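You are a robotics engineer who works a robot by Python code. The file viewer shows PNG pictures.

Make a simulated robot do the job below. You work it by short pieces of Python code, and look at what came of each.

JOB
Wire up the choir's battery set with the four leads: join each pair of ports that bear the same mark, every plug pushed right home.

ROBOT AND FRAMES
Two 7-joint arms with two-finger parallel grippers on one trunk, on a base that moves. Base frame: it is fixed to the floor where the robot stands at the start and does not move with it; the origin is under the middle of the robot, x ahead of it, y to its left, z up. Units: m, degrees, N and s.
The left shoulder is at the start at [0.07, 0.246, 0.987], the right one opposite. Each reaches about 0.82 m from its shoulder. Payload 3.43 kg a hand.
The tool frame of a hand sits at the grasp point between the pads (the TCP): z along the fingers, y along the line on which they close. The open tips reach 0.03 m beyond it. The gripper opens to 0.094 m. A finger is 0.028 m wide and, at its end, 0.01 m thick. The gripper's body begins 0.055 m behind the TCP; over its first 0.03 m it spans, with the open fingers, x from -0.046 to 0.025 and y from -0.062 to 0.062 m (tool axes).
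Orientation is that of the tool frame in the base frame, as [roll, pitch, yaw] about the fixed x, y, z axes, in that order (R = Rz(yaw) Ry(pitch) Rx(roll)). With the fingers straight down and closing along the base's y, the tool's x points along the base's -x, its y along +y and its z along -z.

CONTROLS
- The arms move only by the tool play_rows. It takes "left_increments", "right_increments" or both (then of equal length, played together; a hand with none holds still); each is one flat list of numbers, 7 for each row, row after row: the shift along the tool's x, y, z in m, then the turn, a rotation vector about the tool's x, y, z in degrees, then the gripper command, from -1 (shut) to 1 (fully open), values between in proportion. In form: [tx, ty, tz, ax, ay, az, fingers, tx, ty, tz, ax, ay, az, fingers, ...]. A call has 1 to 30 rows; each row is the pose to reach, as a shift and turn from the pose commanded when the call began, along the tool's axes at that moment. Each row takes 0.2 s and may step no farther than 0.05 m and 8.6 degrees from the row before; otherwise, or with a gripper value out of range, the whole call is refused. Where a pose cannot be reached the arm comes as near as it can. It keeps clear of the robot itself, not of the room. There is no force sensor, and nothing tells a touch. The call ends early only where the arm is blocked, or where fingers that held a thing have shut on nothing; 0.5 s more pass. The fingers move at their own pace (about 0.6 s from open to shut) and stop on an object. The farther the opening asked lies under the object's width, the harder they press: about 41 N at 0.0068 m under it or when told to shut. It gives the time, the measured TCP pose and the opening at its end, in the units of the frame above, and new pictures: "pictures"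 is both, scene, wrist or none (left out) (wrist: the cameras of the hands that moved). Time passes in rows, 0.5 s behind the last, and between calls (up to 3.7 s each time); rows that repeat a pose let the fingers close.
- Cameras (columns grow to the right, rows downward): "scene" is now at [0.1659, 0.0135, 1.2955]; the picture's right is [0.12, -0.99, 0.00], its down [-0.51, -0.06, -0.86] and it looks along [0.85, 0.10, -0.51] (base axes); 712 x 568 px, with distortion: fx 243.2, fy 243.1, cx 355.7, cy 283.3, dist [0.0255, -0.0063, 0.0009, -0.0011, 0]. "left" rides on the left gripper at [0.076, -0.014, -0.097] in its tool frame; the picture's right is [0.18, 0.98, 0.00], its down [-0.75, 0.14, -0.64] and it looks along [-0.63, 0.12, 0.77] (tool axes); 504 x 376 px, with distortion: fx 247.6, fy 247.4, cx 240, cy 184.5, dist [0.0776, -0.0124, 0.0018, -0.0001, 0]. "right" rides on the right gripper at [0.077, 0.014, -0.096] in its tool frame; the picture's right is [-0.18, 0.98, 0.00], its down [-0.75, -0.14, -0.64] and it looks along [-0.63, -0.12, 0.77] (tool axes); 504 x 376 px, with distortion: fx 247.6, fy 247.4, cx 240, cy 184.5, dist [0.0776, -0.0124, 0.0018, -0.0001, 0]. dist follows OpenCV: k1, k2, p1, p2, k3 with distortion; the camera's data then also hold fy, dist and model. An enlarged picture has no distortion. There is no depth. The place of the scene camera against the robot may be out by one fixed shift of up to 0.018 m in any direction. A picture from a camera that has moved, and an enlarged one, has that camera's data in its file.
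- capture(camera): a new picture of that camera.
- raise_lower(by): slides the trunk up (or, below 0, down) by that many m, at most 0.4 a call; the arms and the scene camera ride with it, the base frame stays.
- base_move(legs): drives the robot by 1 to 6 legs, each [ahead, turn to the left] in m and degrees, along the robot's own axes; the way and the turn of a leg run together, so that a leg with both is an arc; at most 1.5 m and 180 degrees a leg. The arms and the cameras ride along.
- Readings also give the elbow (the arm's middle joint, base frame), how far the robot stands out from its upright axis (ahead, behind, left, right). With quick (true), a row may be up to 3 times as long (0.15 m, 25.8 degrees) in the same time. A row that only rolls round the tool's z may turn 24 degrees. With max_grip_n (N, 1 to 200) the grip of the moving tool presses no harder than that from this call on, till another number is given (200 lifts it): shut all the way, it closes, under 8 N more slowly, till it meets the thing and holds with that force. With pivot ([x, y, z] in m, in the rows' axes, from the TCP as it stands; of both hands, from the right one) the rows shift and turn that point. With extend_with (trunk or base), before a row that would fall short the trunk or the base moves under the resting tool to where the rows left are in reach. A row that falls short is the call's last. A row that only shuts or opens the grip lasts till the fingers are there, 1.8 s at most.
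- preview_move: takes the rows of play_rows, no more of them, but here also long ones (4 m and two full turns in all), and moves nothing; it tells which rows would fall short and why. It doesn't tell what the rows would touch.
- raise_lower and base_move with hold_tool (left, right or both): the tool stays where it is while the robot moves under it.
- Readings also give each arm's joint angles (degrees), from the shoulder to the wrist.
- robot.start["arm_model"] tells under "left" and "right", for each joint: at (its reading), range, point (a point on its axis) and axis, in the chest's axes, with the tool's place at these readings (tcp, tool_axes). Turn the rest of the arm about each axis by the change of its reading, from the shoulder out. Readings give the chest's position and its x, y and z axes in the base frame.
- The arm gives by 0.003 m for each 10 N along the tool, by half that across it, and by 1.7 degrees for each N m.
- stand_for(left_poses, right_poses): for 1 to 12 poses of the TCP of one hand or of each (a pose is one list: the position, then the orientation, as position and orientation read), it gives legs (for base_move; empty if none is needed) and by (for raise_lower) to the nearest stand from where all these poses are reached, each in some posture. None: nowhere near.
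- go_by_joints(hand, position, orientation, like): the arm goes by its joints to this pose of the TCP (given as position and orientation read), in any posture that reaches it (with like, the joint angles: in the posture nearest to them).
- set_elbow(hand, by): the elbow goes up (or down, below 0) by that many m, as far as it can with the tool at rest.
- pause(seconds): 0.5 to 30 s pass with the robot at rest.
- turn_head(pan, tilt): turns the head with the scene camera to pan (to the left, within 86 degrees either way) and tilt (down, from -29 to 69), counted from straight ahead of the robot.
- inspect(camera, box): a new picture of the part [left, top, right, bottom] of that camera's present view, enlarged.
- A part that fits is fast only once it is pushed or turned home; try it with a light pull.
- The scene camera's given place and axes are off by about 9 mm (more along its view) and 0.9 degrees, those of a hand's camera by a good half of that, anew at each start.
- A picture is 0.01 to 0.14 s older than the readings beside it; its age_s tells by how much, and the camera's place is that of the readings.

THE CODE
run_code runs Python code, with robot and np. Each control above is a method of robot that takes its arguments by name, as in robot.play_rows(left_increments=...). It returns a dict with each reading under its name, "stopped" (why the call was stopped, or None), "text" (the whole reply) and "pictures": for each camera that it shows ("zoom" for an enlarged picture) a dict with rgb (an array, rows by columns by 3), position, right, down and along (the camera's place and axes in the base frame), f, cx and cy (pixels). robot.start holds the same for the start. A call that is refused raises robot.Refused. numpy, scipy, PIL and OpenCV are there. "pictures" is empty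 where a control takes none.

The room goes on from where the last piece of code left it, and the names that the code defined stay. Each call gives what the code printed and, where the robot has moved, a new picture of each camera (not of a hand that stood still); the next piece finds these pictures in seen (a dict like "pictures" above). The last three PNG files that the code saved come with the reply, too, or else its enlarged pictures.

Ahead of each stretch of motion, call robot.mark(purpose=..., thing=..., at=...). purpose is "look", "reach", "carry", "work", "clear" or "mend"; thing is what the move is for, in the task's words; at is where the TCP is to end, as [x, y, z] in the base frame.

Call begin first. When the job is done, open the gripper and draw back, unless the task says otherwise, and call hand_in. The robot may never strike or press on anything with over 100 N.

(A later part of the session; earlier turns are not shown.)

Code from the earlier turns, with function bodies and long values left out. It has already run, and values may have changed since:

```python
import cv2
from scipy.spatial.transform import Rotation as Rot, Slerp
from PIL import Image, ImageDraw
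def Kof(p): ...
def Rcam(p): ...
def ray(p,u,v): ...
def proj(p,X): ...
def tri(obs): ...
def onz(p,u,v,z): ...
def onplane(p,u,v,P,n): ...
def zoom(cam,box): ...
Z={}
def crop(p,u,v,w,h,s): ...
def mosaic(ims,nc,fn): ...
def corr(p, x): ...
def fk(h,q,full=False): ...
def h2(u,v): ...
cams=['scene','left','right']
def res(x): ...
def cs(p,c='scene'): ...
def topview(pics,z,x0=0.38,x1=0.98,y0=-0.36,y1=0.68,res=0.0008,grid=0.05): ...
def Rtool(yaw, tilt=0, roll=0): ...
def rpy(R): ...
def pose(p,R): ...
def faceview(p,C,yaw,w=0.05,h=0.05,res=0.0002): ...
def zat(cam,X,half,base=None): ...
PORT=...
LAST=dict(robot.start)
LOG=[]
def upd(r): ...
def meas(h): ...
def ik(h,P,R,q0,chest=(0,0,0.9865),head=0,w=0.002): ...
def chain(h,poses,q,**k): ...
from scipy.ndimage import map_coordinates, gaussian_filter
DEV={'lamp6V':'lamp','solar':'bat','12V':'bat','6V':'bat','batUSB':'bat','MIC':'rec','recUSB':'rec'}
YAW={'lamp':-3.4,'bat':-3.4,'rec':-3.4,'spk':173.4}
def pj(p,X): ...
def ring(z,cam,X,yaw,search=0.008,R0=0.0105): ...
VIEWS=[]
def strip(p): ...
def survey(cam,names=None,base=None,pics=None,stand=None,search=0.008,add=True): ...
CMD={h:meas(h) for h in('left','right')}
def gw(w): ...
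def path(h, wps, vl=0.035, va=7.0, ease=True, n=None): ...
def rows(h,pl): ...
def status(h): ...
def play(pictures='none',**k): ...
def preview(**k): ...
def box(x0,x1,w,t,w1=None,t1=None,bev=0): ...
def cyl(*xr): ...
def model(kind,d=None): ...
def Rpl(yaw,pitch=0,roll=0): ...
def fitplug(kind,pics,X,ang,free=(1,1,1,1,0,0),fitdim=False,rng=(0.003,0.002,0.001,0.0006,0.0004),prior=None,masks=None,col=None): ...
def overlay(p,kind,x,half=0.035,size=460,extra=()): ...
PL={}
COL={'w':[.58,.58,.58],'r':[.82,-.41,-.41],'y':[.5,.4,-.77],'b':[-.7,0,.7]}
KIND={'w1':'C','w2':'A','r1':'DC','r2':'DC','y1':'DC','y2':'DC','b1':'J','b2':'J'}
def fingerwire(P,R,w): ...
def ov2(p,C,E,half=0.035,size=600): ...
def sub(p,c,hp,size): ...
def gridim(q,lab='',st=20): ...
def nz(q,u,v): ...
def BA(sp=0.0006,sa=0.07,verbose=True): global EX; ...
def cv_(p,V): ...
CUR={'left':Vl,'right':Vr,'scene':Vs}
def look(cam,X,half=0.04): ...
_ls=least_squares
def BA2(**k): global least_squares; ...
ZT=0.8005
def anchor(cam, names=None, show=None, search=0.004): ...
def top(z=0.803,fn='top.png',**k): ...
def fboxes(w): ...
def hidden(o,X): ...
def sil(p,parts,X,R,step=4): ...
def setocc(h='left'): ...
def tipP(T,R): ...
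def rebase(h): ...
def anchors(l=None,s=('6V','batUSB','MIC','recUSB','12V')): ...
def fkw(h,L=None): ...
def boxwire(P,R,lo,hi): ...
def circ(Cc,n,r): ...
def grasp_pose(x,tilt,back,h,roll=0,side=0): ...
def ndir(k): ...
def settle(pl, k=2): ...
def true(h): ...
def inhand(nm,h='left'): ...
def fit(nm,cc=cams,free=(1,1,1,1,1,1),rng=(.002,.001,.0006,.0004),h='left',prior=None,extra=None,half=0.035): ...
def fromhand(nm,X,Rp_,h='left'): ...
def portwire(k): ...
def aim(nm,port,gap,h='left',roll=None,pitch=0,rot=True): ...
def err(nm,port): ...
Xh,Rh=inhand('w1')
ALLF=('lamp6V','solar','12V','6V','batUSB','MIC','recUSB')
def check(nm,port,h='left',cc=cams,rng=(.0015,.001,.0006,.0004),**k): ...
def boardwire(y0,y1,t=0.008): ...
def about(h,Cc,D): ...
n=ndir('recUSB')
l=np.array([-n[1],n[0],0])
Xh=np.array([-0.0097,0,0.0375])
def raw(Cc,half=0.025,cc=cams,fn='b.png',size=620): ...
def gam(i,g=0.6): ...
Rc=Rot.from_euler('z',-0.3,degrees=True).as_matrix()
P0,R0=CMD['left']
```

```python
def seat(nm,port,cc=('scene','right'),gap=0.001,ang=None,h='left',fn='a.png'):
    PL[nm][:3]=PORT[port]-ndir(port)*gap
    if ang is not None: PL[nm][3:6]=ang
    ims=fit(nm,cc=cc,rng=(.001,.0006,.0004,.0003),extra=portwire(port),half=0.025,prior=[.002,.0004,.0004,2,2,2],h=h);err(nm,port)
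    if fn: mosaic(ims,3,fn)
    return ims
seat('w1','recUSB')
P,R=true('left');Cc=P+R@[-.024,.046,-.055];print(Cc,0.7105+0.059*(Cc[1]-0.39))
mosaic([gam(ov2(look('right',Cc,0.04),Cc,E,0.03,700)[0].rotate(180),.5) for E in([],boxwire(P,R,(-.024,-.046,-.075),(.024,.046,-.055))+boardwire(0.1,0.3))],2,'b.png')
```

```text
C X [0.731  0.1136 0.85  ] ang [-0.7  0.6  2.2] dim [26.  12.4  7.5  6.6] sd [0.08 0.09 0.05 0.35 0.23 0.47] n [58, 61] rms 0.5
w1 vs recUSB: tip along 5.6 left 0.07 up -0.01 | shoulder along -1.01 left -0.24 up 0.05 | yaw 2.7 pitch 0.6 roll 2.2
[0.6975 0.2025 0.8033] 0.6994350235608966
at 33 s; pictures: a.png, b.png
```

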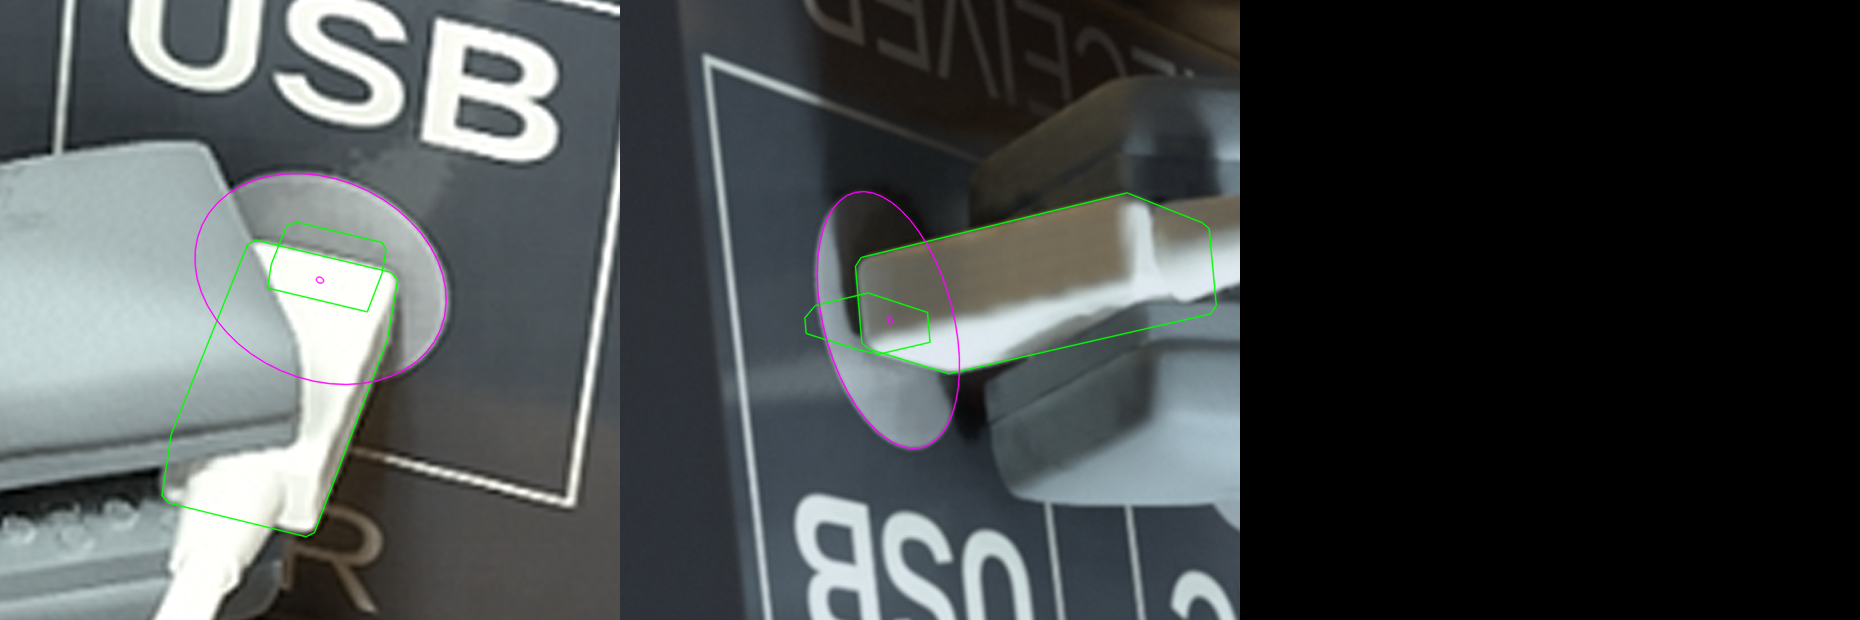

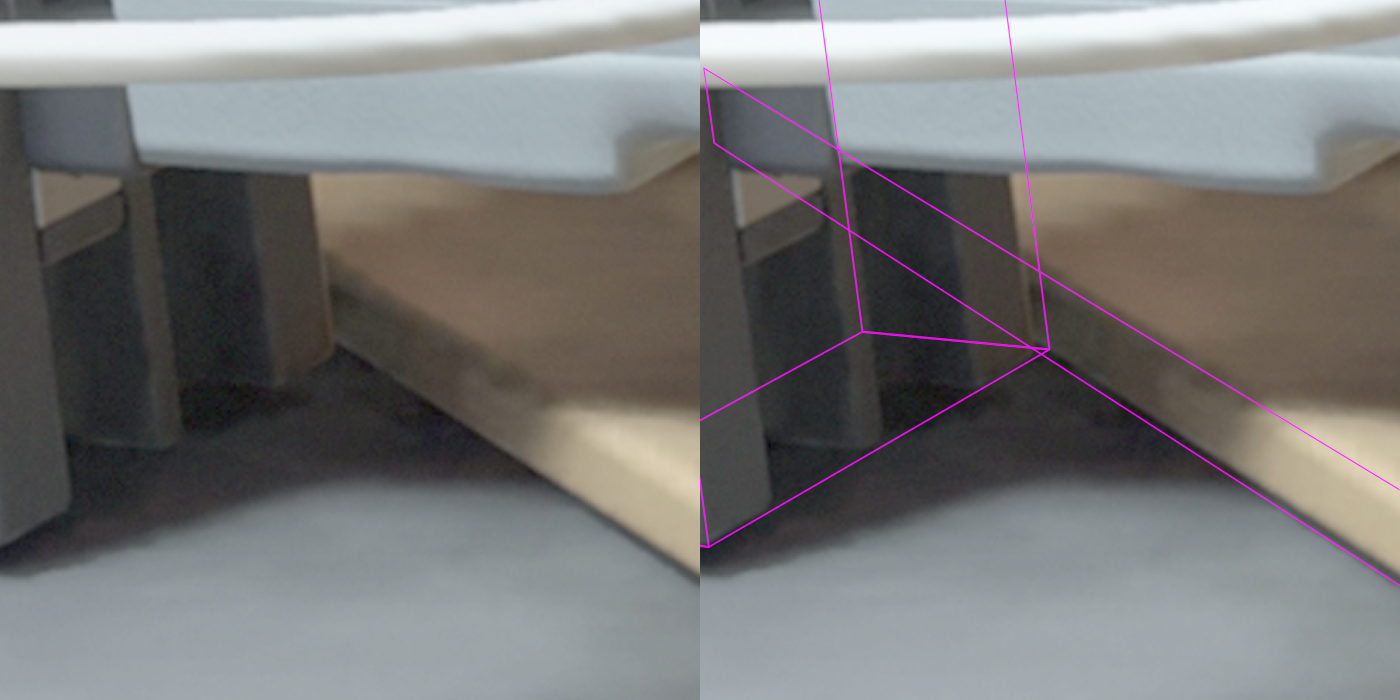

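```python
P0,R0=CMD['left']
r=play(left=[(P0+n*a-l*b,R0,-1) for a,b in((0.001,0.0),(0.002,0.0),(0.0025,0.0))])
```

```text
left at [0.7054 0.1425 0.8505] off mm [-6.5  4.7 -0.5] deg [0.32 0.41 0.15] w 0.0068 q [55.8, 61.1, 109.8, 100.2, 6.2, -26.6, -11.4] elb [0.3308, 0.4876, 0.902] chest [0.1157, 0.0013, 0.9878] t 33.8
["left joints allow a turn about the tool's z of: [190.0, -220.0]"]
at 34 s; pictures: scene
```

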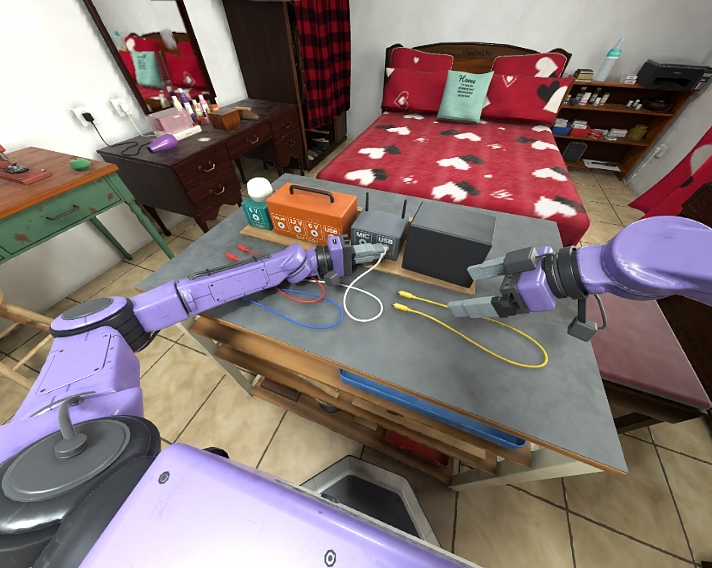

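```python
anchors(s=ALLF);seat('w1','recUSB',gap=0.0003);inhand('w1')
```

```text
anchor left {} [0. 0. 0.] [0. 0. 0.] cost 0.0
anchor right {'recUSB': 38} [-0.7  0.3 -0.6] [-0.03  0.03  0.04] cost 1.4
anchor scene {'lamp6V': 72, 'solar': 72, '12V': 72, '6V': 72, 'MIC': 47, 'recUSB': 36} [ 0.2  0.1 -0.1] [ 0.01 -0.01 -0.02] cost 0.5
true [0.7058 0.1429 0.85  ] tip [0.7211 0.1171 0.8498] off [-6.1  5.1 -1. ]
C X [0.7317 0.1135 0.8503] ang [-0.2  0.8  2. ] dim [26.  12.4  7.5  6.6] sd [0.07 0.09 0.05 0.36 0.24 0.48] n [51, 53] rms 0.47
w1 vs recUSB: tip along 6.2 left 0.07 up 0.18 | shoulder along -0.37 left -0.30 up 0.27 | yaw 3.2 pitch 0.8 roll 2.0
in hand [-7.3 -0.5 38.4] axis [-0.8593  0.0075  0.5113] tip centre behind shoulder 10.6 tip h 49.3
at 34 s; pictures: a.png
```

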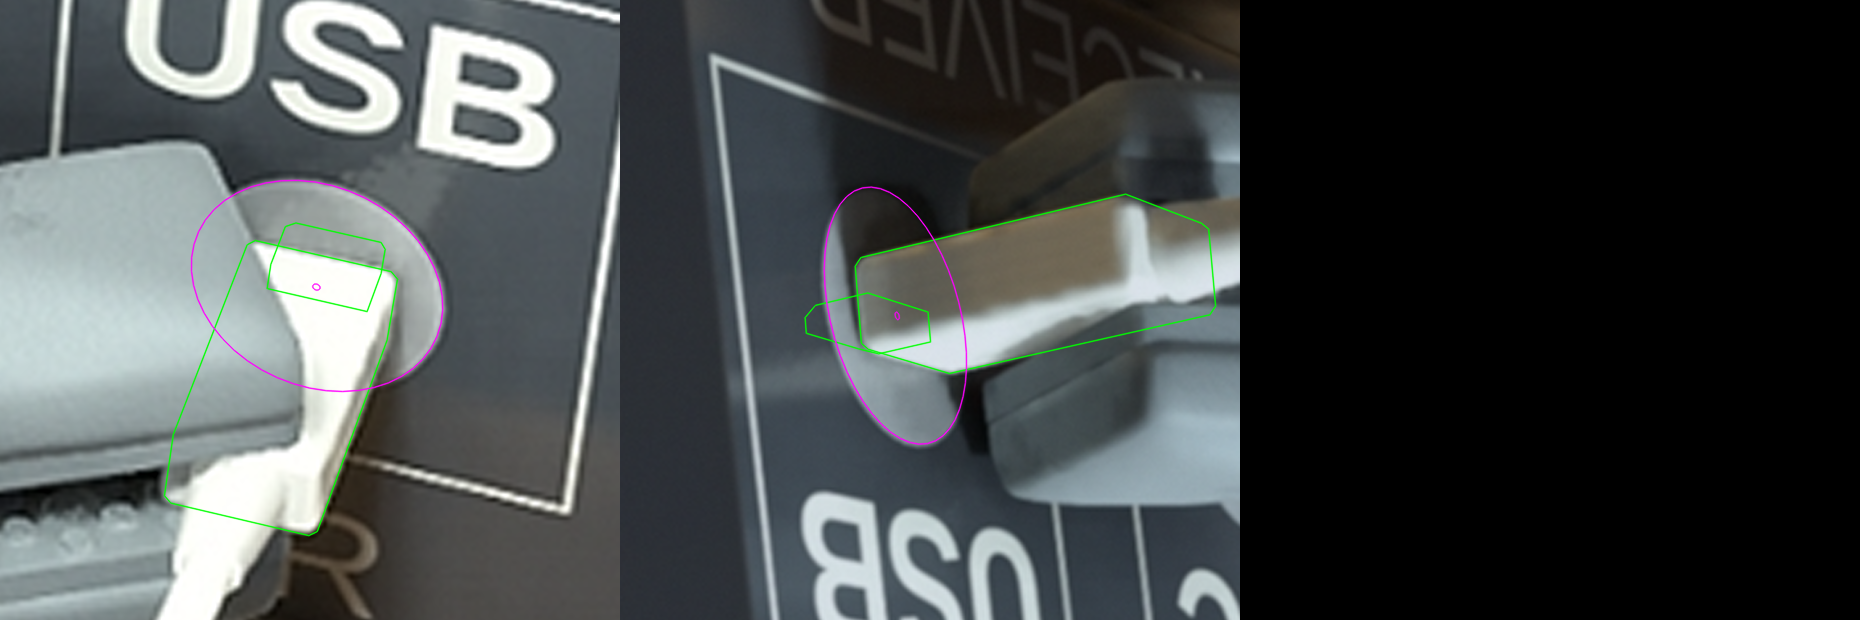

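```python
P0,R0=about('left',PORT['recUSB']+n*0.008,Rot.from_rotvec([0,0,np.radians(-1.2)]).as_matrix())
robot.mark(purpose='work',thing='try the small USB plug with a light pull',at=(P0-n*0.008).tolist())
r=play(left=[(P0-n*a+l*b,R0,-1) for a,b in((0.0,0.0003),(0.003,0.001),(0.006,0.0018),(0.0085,0.0023),(0.0093,0.0023),(0.0093,0.0023))])
```

```text
left at [0.7041 0.1436 0.8502] off mm [ 0.8  2.4 -0.8] deg [ 0.12 -0.05  0.25] w 0.0068 q [55.1, 61.5, 110.4, 100.1, 7.2, -28.7, -11.7] elb [0.3318, 0.4848, 0.9031] chest [0.1179, -0.0007, 0.987] t 35.3
["left joints allow a turn about the tool's z of: [190.0, -220.0]"]
at 35 s; pictures: scene
```

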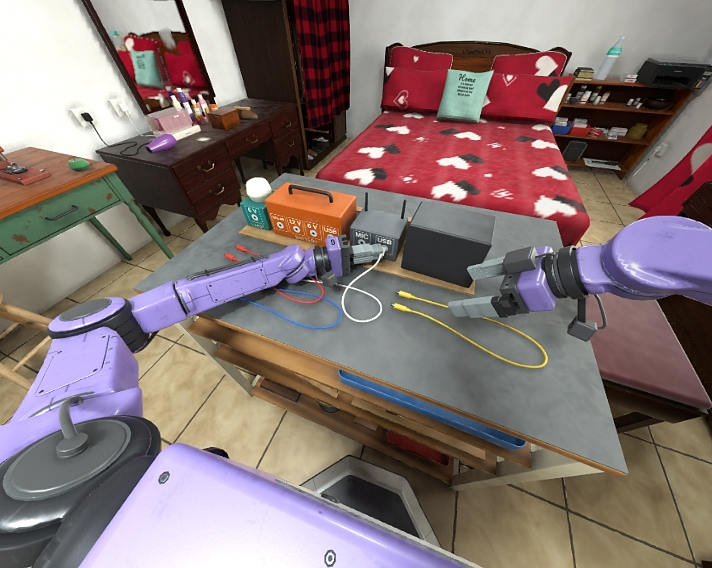

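```python
anchors(s=ALLF);seat('w1','recUSB',gap=0.0005);inhand('w1')
```

```text
anchor left {} [0. 0. 0.] [0. 0. 0.] cost 0.0
anchor right {'recUSB': 38} [ 1.  -0.6  0.2] [ 0.   -0.02 -0.07] cost 2.2
anchor scene {'lamp6V': 72, 'solar': 72, '12V': 72, '6V': 72, 'MIC': 47, 'recUSB': 37} [ 0.2 -0.1  0.3] [-0.07 -0.04  0.03] cost 4.3
true [0.7038 0.1435 0.8507] tip [0.7185 0.1174 0.8509] off [ 0.5  2.3 -0.2]
C X [0.7311 0.1134 0.8502] ang [-1.7 -0.   1.8] dim [26.  12.4  7.5  6.6] sd [0.08 0.1  0.05 0.4  0.26 0.45] n [50, 62] rms 0.65
w1 vs recUSB: tip along 5.7 left -0.30 up 0.20 | shoulder along -0.89 left -0.49 up 0.20 | yaw 1.7 pitch -0.0 roll 1.8
in hand [-9.1  0.7 39.7] axis [-0.8568 -0.0006  0.5156] tip centre behind shoulder 12.8 tip h 50.4
at 35 s; pictures: a.png
```

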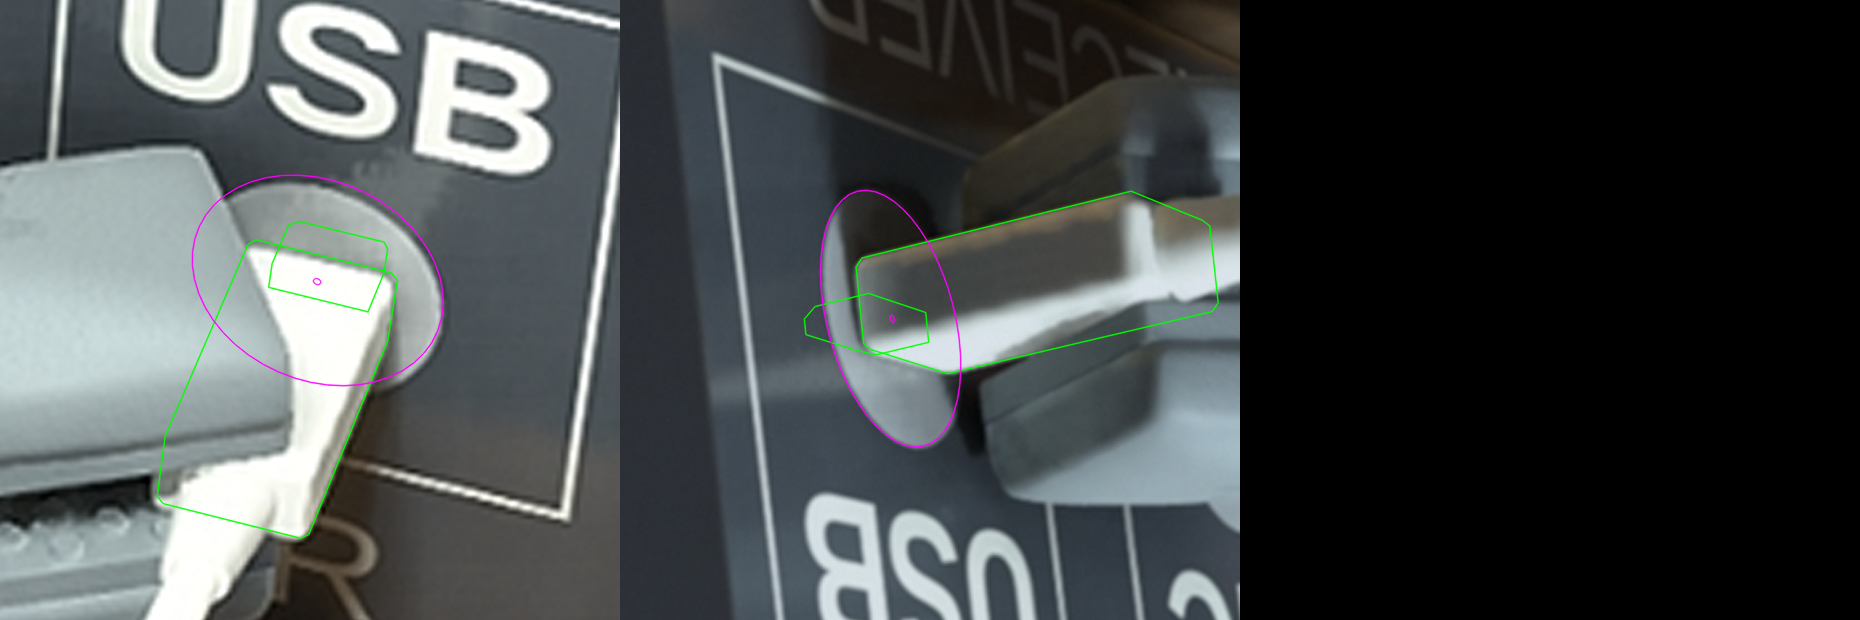

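```python
for c in cams:
    b=robot.capture(camera=c)['pictures'][c];z=zoom(c,[100,100,200,180]);print(c,CUR[c]['pose']['position'],b['position'],z['position'],b['along'],z['along'])
anchors(s=ALLF);seat('w1','recUSB',gap=0.0005);inhand('w1')
```

```text
scene [0.2629 0.0292 1.2636] [0.2629 0.0292 1.2636] [0.2629 0.0292 1.2636] [ 0.6368  0.2036 -0.7436] [ 0.6368  0.2036 -0.7436]
left [0.5898 0.1902 0.8649] [0.5898 0.1902 0.8649] [0.5898 0.1902 0.8649] [ 0.9254 -0.3602 -0.1179] [ 0.9254 -0.3602 -0.1179]
right [ 0.5298 -0.1926  0.9439] [ 0.5298 -0.1926  0.9439] [ 0.5298 -0.1926  0.9439] [ 0.404   0.9097 -0.0969] [ 0.404   0.9097 -0.0969]
anchor left {} [0. 0. 0.] [0. 0. 0.] cost 0.0
anchor right {'recUSB': 38} [ 1.  -0.6  0.2] [ 0.   -0.02 -0.07] cost 2.2
anchor scene {'lamp6V': 72, 'solar': 72, '12V': 72, '6V': 72, 'MIC': 47, 'recUSB': 37} [ 0.2 -0.1  0.3] [-0.07 -0.04  0.03] cost 4.3
true [0.7038 0.1435 0.8507] tip [0.7185 0.1174 0.8509] off [ 0.5  2.3 -0.2]
C X [0.7311 0.1133 0.8502] ang [-1.9  0.   1.9] dim [26.  12.4  7.5  6.6] sd [0.08 0.1  0.05 0.38 0.26 0.47] n [55, 65] rms 0.63
w1 vs recUSB: tip along 5.7 left -0.36 up 0.18 | shoulder along -0.91 left -0.54 up 0.19 | yaw 1.5 pitch 0.0 roll 1.9
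in hand [-9.1  0.7 39.7] axis [-0.8553 -0.0002  0.5181] tip centre behind shoulder 12.8 tip h 50.4
at 35 s; pictures: a.png
```

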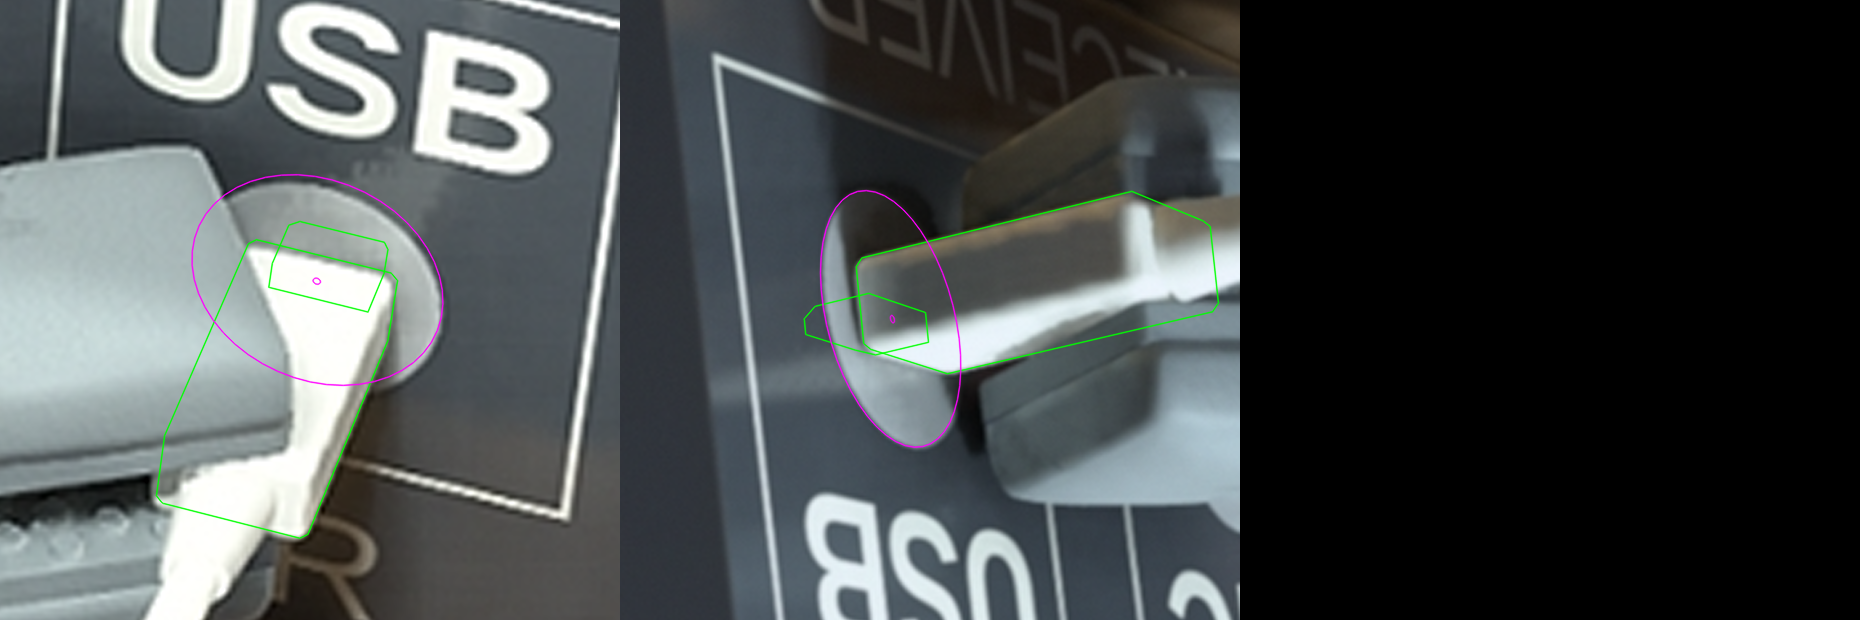

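```python
b=robot.capture(camera='scene')['pictures']['scene']
for half in (59.3,50.8,52,45,70):
    z=zat('scene',PORT['recUSB'],half,b);o,f=ring(z,'scene',PORT['MIC'],-3.4,0.004);print(half,z['position'],z['age_s'],z['f'],z['cx'],z['cy'],None if o is None else np.round((o['X']-PORT['MIC'])*1000,2))
def ringfix(p,port,R0=0.01058):
    # turn the picture's camera so that the (partly hidden) ring falls on the port
    X=np.array(PORT[port]);yaw=YAW[DEV[port]];n=ndir(port)
    if (X-p['position'])@n<0.02: return p
    res=0.0001;f=faceview(p,X,yaw,0.03,0.03,res);g=gaussian_filter(f.astype(float).mean(2),1.0);c0=(g.shape[0]-1)/2;c=np.array([c0,c0]);rad=R0/res
    e=np.array([n[1],-n[0],0]);dz=np.array([0,0,-1.])
    for w in (20,12,7):
        pts=[];st=[]
        for a in np.linspace(0,2*np.pi,90,endpoint=False):
            d=np.array([np.cos(a),np.sin(a)])
            if hidden(p['position'],X+R0*(d[0]*e+d[1]*dz)): continue
            t=rad+np.arange(-w,w+.01,.25);q=c+t[:,None]*d;v=map_coordinates(g,[q[:,1],q[:,0]],order=1);dv=-np.gradient(v);k=dv.argmax()
            wv=np.clip(dv-0.4*dv[k],0,None)*(abs(t-t[k])<6)
            if v[:k+1].max()-v[k:].min()<14 or k<3 or k>len(t)-4: continue
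            pts.append(c+d*(wv*t).sum()/wv.sum())
        if len(pts)<15: print('no ring');return p
        pts=np.array(pts);s=_ls(lambda x:np.r_[np.linalg.norm(pts-x,axis=1)-rad,(x-c0)/10],c,loss='cauchy',f_scale=0.8);c=s.x
    Xo=X+(c[0]-c0)*res*e+(c[1]-c0)*res*dz;a=Xo-p['position'];bb=X-p['position'];a/=np.linalg.norm(a);bb/=np.linalg.norm(bb)
    q=dict(p);q['right'],q['down'],q['along']=(Rot.from_rotvec(np.cross(a,bb)).as_matrix()@Rcam(p)).T
    print('ringfix',np.round((c-c0)*.1,2),int((abs(s.fun[:-2])<1.5).sum()));return q
def fit(nm,cc=cams,free=(1,1,1,1,1,1),rng=(.002,.001,.0006,.0004),h='left',prior=None,extra=None,half=0.035,port=None):
    kind=KIND[nm];free=list(free)
    if kind not in('A','C'): free[5]=0
    X=PL[nm][:3];pics=[look(c,X+(0.005 if kind=='J' else -0.005)*Rpl(*PL[nm][3:6])[:,0],0.05) for c in cc]
    if port: pics=[ringfix(p,port) for p in pics]
    x=fitplug(kind,pics,X,PL[nm][3:6],free=free,rng=rng,col=COL[nm[0]],prior=prior);PL[nm]=x
    return [overlay(p,kind,x,half=half,size=620,extra=fingerwire(*true(h),LAST[h+'_width']) if extra is None else extra) for p in pics]
def seat(nm,port,cc=('scene','right'),gap=0.0005,ang=None,h='left',fn='a.png'):
    PL[nm][:3]=PORT[port]-ndir(port)*gap
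    if ang is not None: PL[nm][3:6]=ang
    ims=fit(nm,cc=cc,rng=(.001,.0006,.0004,.0003),extra=portwire(port),half=0.025,prior=[.002,.0004,.0004,2,2,2],h=h,port=port);err(nm,port)
    if fn: mosaic(ims,3,fn)
    return ims
def check(nm,port,h='left',cc=cams,rng=(.0025,.0015,.001,.0006,.0004),**k):
    anchors(s=ALLF);fromhand(nm,Xh,Rh,h);err(nm,port)
    mosaic(fit(nm,cc=cc,rng=rng,extra=portwire(port),half=0.025 if KIND[nm]!='J' else 0.04,prior=[.003]*3+[1,1,1],port=port,**k),3,'a.png');err(nm,port);inhand(nm,h)
_=seat('w1','recUSB')
```

```text
59.3 [0.2629 0.0292 1.2636] 0.085 1463.8 186.0 500.2 [ 0.04  0.73 -1.29]
50.8 [0.2629 0.0292 1.2636] 0.085 1700.3 158.3 535.5 [ 0.04  0.71 -1.38]
52 [0.2629 0.0292 1.2636] 0.085 1667.4 162.3 530.4 [ 0.04  0.67 -1.39]
45 [0.2629 0.0292 1.2636] 0.085 1926.7 132.3 568.8 [ 0.04  0.63 -1.47]
70 [0.2629 0.0292 1.2636] 0.085 1240.5 212.1 467.4 [ 0.04  0.73 -1.36]
ringfix [-0.13  1.08] 45
ringfix [-0.43  0.1 ] 63
C X [0.7316 0.1135 0.8501] ang [-1.7  0.   1.8] dim [26.  12.4  7.5  6.6] sd [0.07 0.09 0.05 0.37 0.25 0.44] n [51, 64] rms 0.45
w1 vs recUSB: tip along 6.2 left -0.13 up 0.14 | shoulder along -0.38 left -0.33 up 0.14 | yaw 1.7 pitch 0.0 roll 1.8
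at 35 s; pictures: a.png
```

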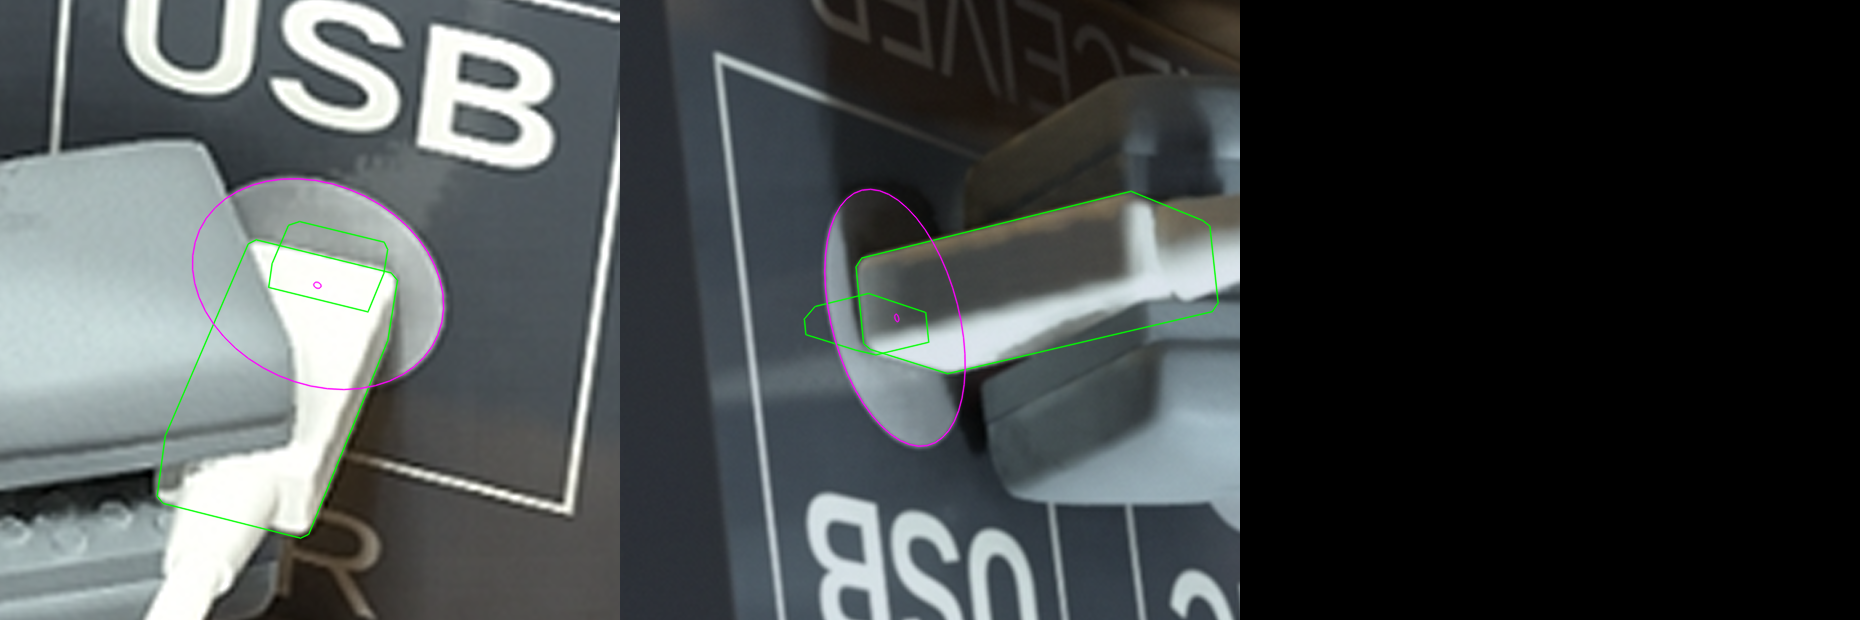

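```python
_=survey('scene',add=False,search=0.004);_=survey('right',add=False,search=0.004)
ims=[]
for Cc,E in((np.array([0.68,-0.11,ZT+.004]),boardwire(-0.11,0.)),(np.array([0.72,0.55,ZT+.004]),boardwire(0.45,0.55))): ims.append(ov2(cs(zat('scene',Cc,50)),Cc,E,0.03,700)[0])
mosaic(ims,2,'a.png')
```

```text
scene lamp6V 72 r 10.64 d mm [ 0.   0.7 -0.4]
scene solar 72 r 10.57 d mm [ 0.   0.7 -0.5]
scene 12V 72 r 10.57 d mm [ 0.   0.6 -0.4]
scene 6V 72 r 10.57 d mm [ 0.   0.4 -0.5]
scene recUSB 37 r 10.73 d mm [ 0.   0.7 -2. ]
scene MIC 47 r 10.53 d mm [ 0.   0.7 -1.3]
right recUSB 38 r 10.70 d mm [ 0.2  3.7 -1.1]
at 35 s; pictures: a.png
```

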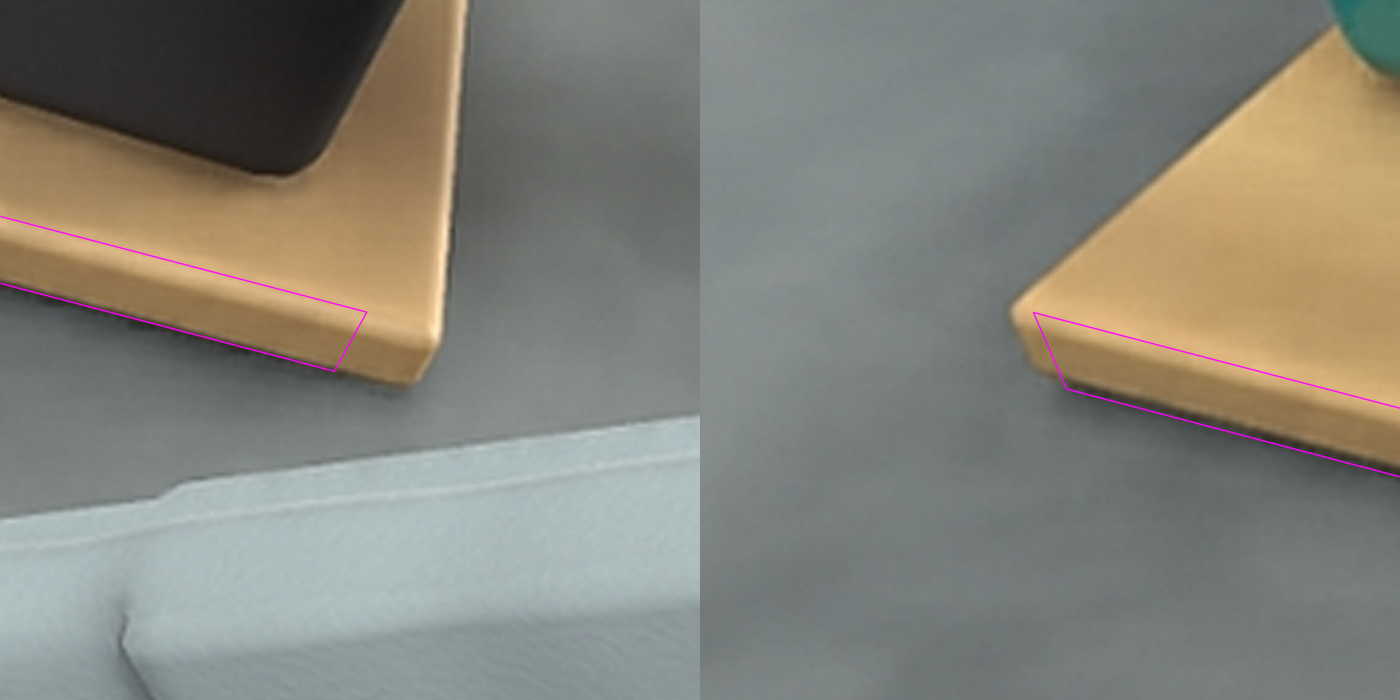

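```python
za=zoom('scene',[345,180,445,260]);zb=zoom('scene',[440,195,540,300]);zc=zoom('right',[0,0,200,280]);zd=zoom('scene',[230,160,330,240])
mosaic([gam(Image.fromarray(z['rgb']).resize((712,571)),0.8) for z in(za,zb,zc,zd)],2,'a.png')
```

```text
at 35 s; pictures: a.png
```

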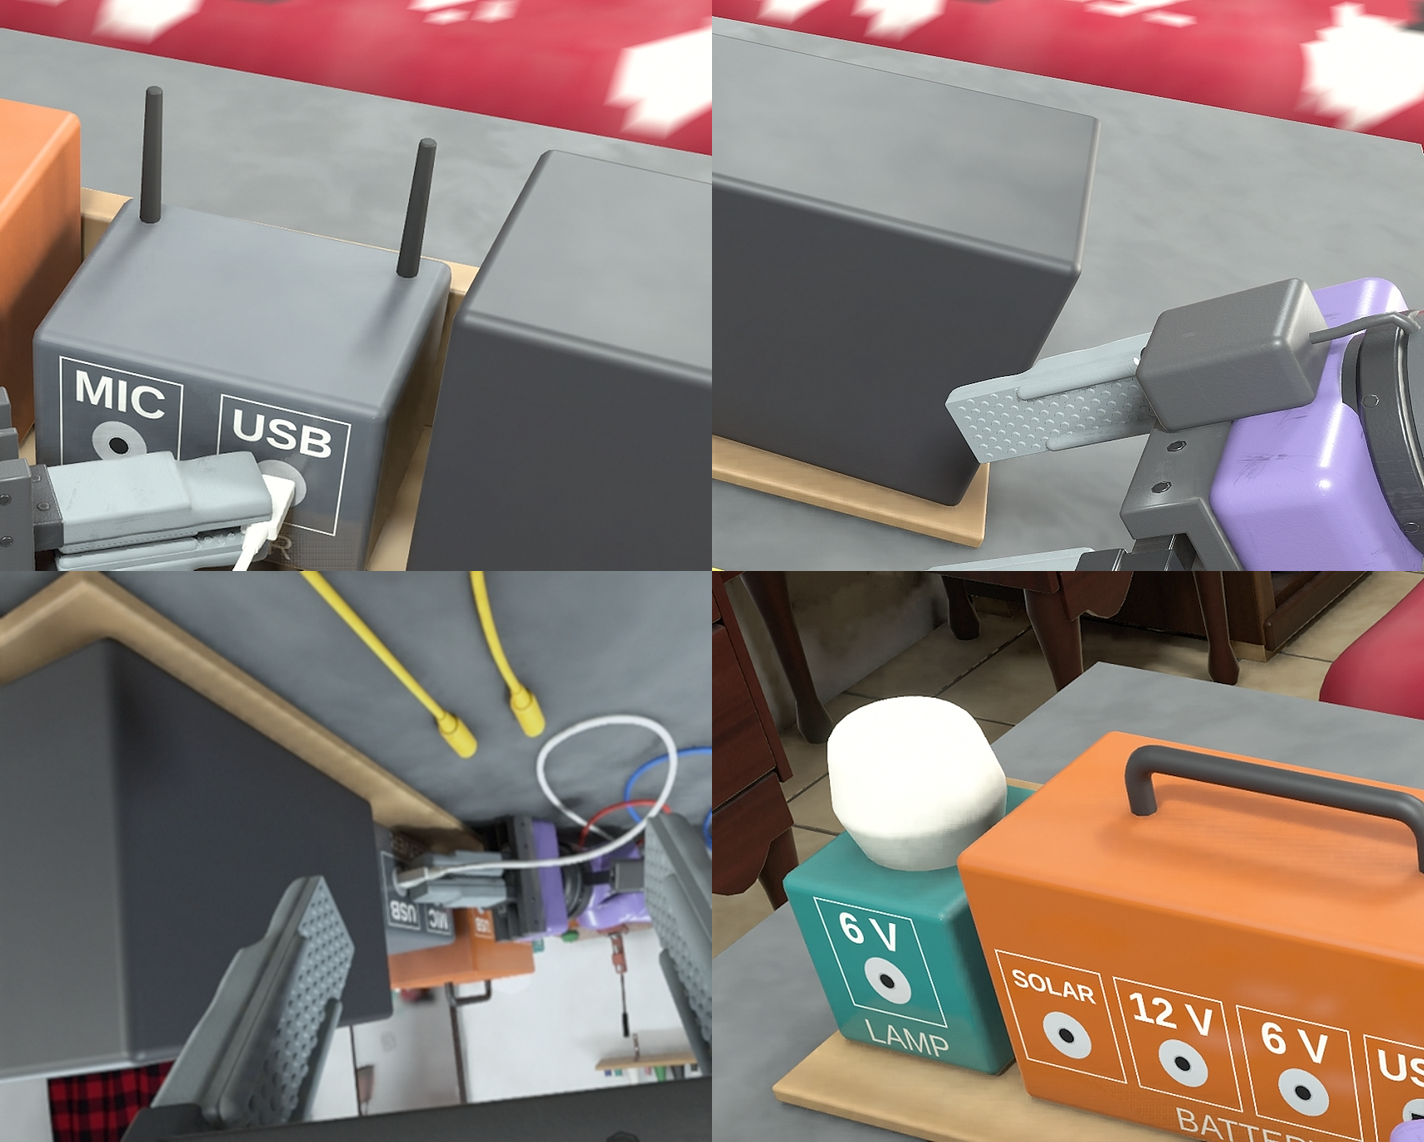

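```python
ZB=ZT+0.008
pa,pb=cs(za),cs(zb)
# receiver top
RF=np.array([0.731,0.114,0.85]);nn=ndir('recUSB')
t1=onplane(pa,384,418,RF,nn);t2=onplane(pa,34,338,RF,nn);print('rec top front',t1,t2,'back',onz(pa,452,264,t1[2]),onz(pa,130,199,t1[2]))
print('ant',onz(pa,150,218,t1[2]),onz(pa,407,272,t1[2]))
# wall top back edge: intersect planes through the edge from two views
def plane(p,a,b):
    o,d1=ray(p,*a);_,d2=ray(p,*b);m=np.cross(d1,d2);return o,m/np.linalg.norm(m)
o,m=plane(pa,(82,188),(476,267));print('wall top back',onplane(cs(Z['s2']),300,181,o,m),onplane(cs(Z['s1']),243,179,o,m))
for z in(0.87,0.875,0.88): print(z,onz(pa,82,188,z),onz(pa,82,218,z),onz(pa,476,267,z),onz(pa,460,291,z))
def spk(x): return [np.array(e) for e in boxwire(np.array([x[0],x[1],ZB]),Rpl(x[2]),(-x[3]/2,-x[4]/2,0),(x[3]/2,x[4]/2,x[5]))]
def rbox(d,w,h,r=0.004):
    u=np.array([[np.cos(a)*np.cos(b),np.sin(a)*np.cos(b),np.sin(b)] for a in np.linspace(0,np.pi/2,4) for b in np.linspace(0,np.pi/2,4)])
    return np.concatenate([(np.array([d/2-r,w/2-r,h/2-r])+r*u)*[a,b,c] for a in(-1,1) for b in(-1,1) for c in(-1,1)])+[0,0,h/2]
def hullwire(p,x):
    V=rbox(*x[3:6])@Rpl(x[2]).T+[x[0],x[1],ZB];return V[cv2.convexHull(pj(p,V).astype(np.float32),returnPoints=False)[:,0]]
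sx=zc['rgb'].shape[1]/712;sy=zc['rgb'].shape[0]/571
Vs0_=[V for V in VIEWS if V['cam']=='scene' and V['stand']==0][0]
E=[(pa,[(560,151),(700,182),(520,196),(470,290),(440,400),(412,540)]),(pb,[(u-712,v) for u,v in[(730,38),(1080,113),(1094,160),(1084,245),(1060,320),(730,440),(930,497)]]),(cs(zc),[(u*sx,(v-571)*sy) for u,v in[(150,660),(350,785),(374,850),(388,980),(360,1023),(60,1073),(40,668)]])]
def f(x):
    r=[]
    for p,pts in E:
        H=pj(p,hullwire(p,x))
        for q in pts:
            e=np.roll(H,-1,0)-H;L=np.linalg.norm(e,axis=1);ok=L>1e-6;nn_=np.c_[e[:,1],-e[:,0]][ok]/L[ok,None];nn_*=np.sign(((H[ok]-H.mean(0))*nn_).sum(1))[:,None]
            r.append((((np.array(q)-H[ok])*nn_).sum(1)).max()/p['f']*500)
    return np.array(r)
s=_ls(f,[0.75,-0.025,-6.6,0.1,0.168,0.13],x_scale=[.001,.001,.1,.001,.001,.001]);SPK=s.x;print(SPK,np.round(s.fun,1),np.sqrt(np.diag(np.linalg.inv(s.jac.T@s.jac)))*0.5)
Cc=np.array([0.75,-0.02,0.87]);mosaic([ov2(p,Cc,[hullwire(p,SPK)],0.13,700)[0] for p in(look('scene',Cc,0.16),cs(Z['s2']),cs(Z['r1']))],3,'a.png')
```

```text
rec top front [0.729  0.0802 0.8876] [0.7365 0.2063 0.888 ] back [0.8271 0.0735 0.8876] [0.8346 0.1998 0.8876]
ant [0.8239 0.1887 0.8876] [0.8169 0.0884 0.8876]
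wall top back [0.8084 0.0698 0.9   ] [0.819  0.4614 0.9075]
0.87 [0.865  0.2289 0.87  ] [0.8435 0.2221 0.87  ] [0.8556 0.066  0.87  ] [0.8376 0.0693 0.87  ]
0.875 [0.8569 0.2263 0.875 ] [0.8357 0.2197 0.875 ] [0.8477 0.0656 0.875 ] [0.8299 0.0689 0.875 ]
0.88 [0.8489 0.2238 0.88  ] [0.8279 0.2172 0.88  ] [0.8398 0.0653 0.88  ] [0.8222 0.0685 0.88  ]
[ 0.7544 -0.0201  0.6853  0.0584  0.1546  0.1537] [  1.3  -1.7  -4.7   3.3   5.5   5.6   0.5   4.    7.2  15.2  19.4  12.1  18.6 -10.4 -14.5   3.    3.   -1.2  -1.1 -15.1] [0.0004 0.0001 0.1938 0.0007 0.0003 0.0001]
at 35 s; pictures: none, as the robot has not moved
```

```python
pc=cs(zc)
def cc_(u,v): return (u*sx,(v-571)*sy)
print('FR bottom',tri([(pb,958-712,506),(pc,*cc_(108,638))]))
print('FR top',tri([(pb,1079-712,272),(pc,*cc_(135,1063))]))
print('FL top',tri([(pa,456,312),(pc,*cc_(392,1018))]))
print('board FR',tri([(pb,986-712,527),(pc,*cc_(88,590))]))
Cc=np.array([0.75,-0.02,0.87]);x0=[0.748,-0.026,-6.6,0.1,0.168,0.13]
mosaic([ov2(p,Cc,[hullwire(p,x0)],0.13,700)[0] for p in(look('scene',Cc,0.16),cs(Z['s2']),cs(Z['r1']),pc)],2,'a.png')
```

```text
FR bottom (array([ 0.6905, -0.1035,  0.8293]), [0.0114, 0.0114])
FR top (array([ 0.6852, -0.1058,  0.9545]), [0.0085, 0.0085])
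FL top (array([0.7162, 0.058 , 0.9534]), [0.0109, 0.0109])
board FR (array([ 0.6817, -0.1143,  0.8271]), [0.0096, 0.0096])
at 35 s; pictures: a.png
```

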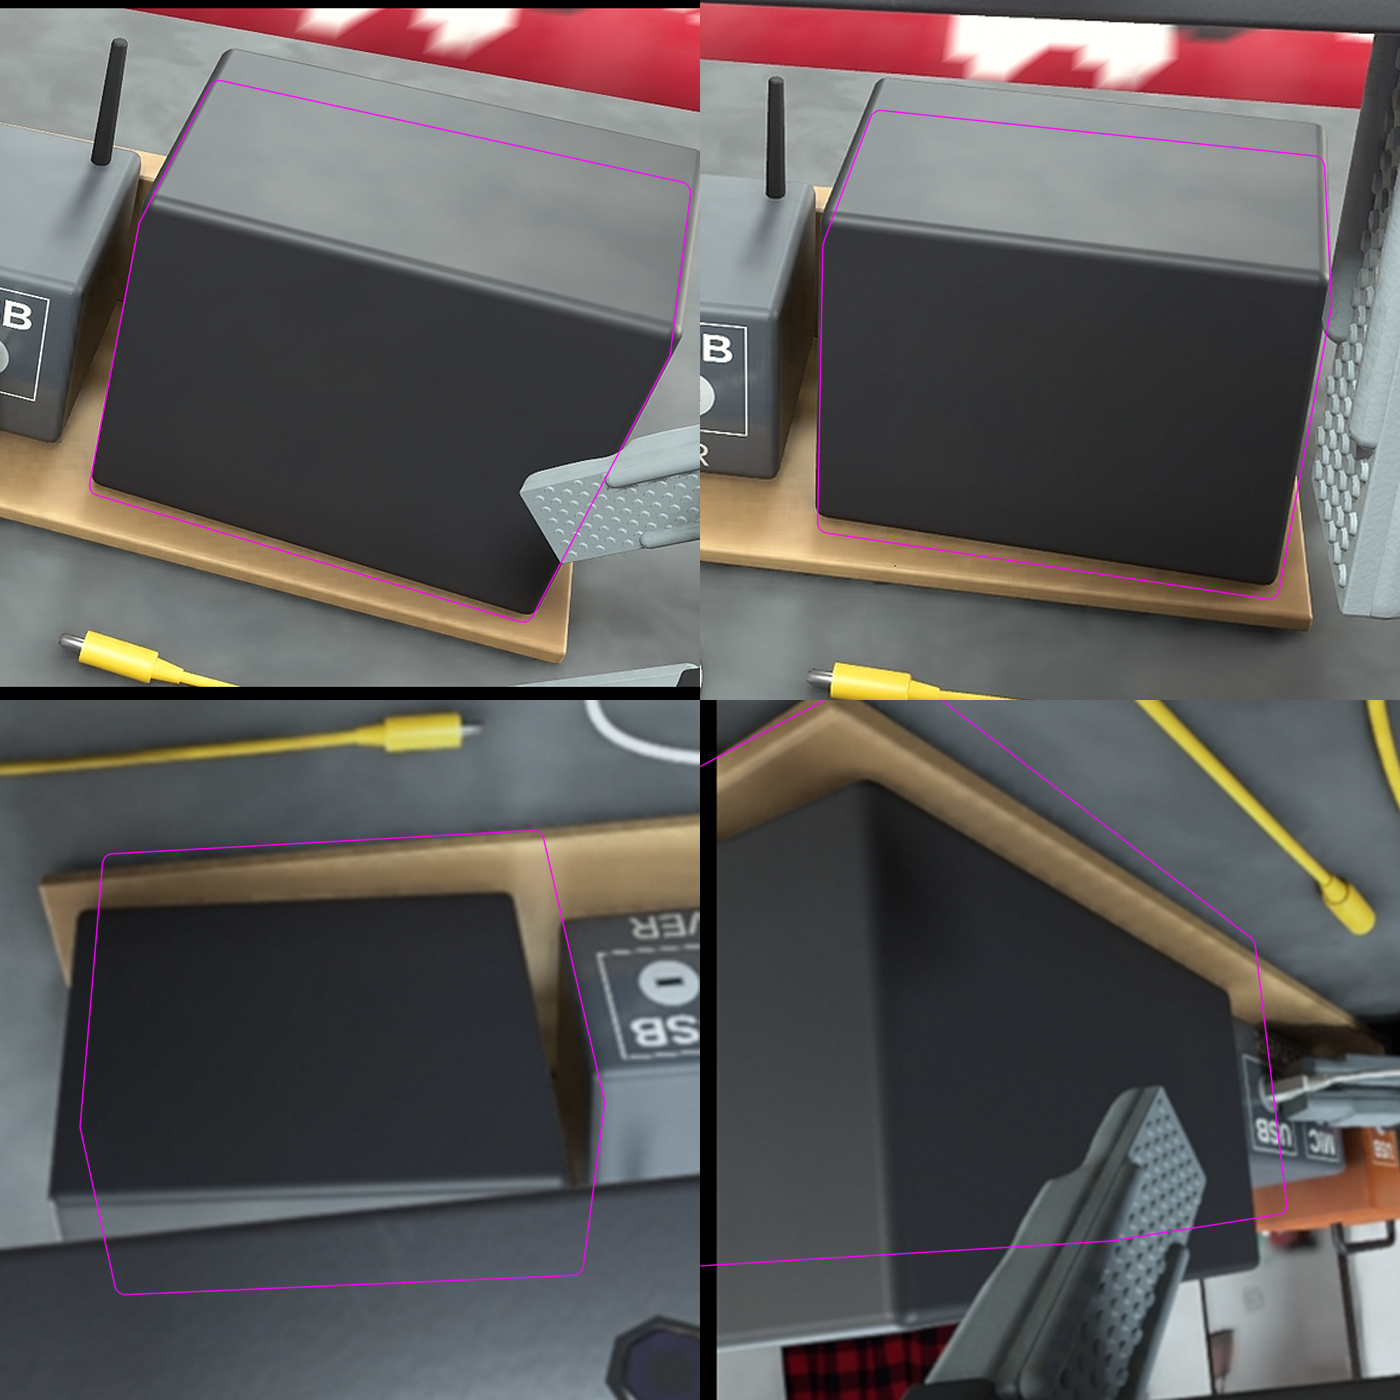

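```python
pc=cs(zc,'right');E[2]=(pc,E[2][1])
s=_ls(f,[0.75,-0.025,-6.6,0.1,0.168,0.13],x_scale=[.001,.001,.1,.001,.001,.001]);SPK=s.x;print(SPK,np.round(s.fun,1),np.sqrt(np.diag(np.linalg.inv(s.jac.T@s.jac)))*0.5)
mosaic([ov2(p,Cc,[hullwire(p,SPK)],0.14,700)[0] for p in(look('scene',Cc,0.17),cs(Z['s2']),cs(Z['r1'],'right'),pc)],2,'a.png')
q=look('scene',np.array([0.81,0.07,0.85]),0.055);I,q=ov2(q,np.array([0.81,0.07,0.85]),[],0.05,800);gam(gridim(q),0.6).save('b.png');qw=q
```

```text
[ 0.7557 -0.0265 -6.5075  0.1083  0.1667  0.1355] [ 0.4 -0.  -0.2  0.3  0.4  0.8  0.  -0.3  1.7  1.8  3.6  0.  -0.7 -0.2  1.5 -0.8 -0.4 -0.4 -0.1 -2.6] [0.0003 0.0001 0.1434 0.0006 0.0003 0.0001]
at 35 s; pictures: a.png, b.png
```

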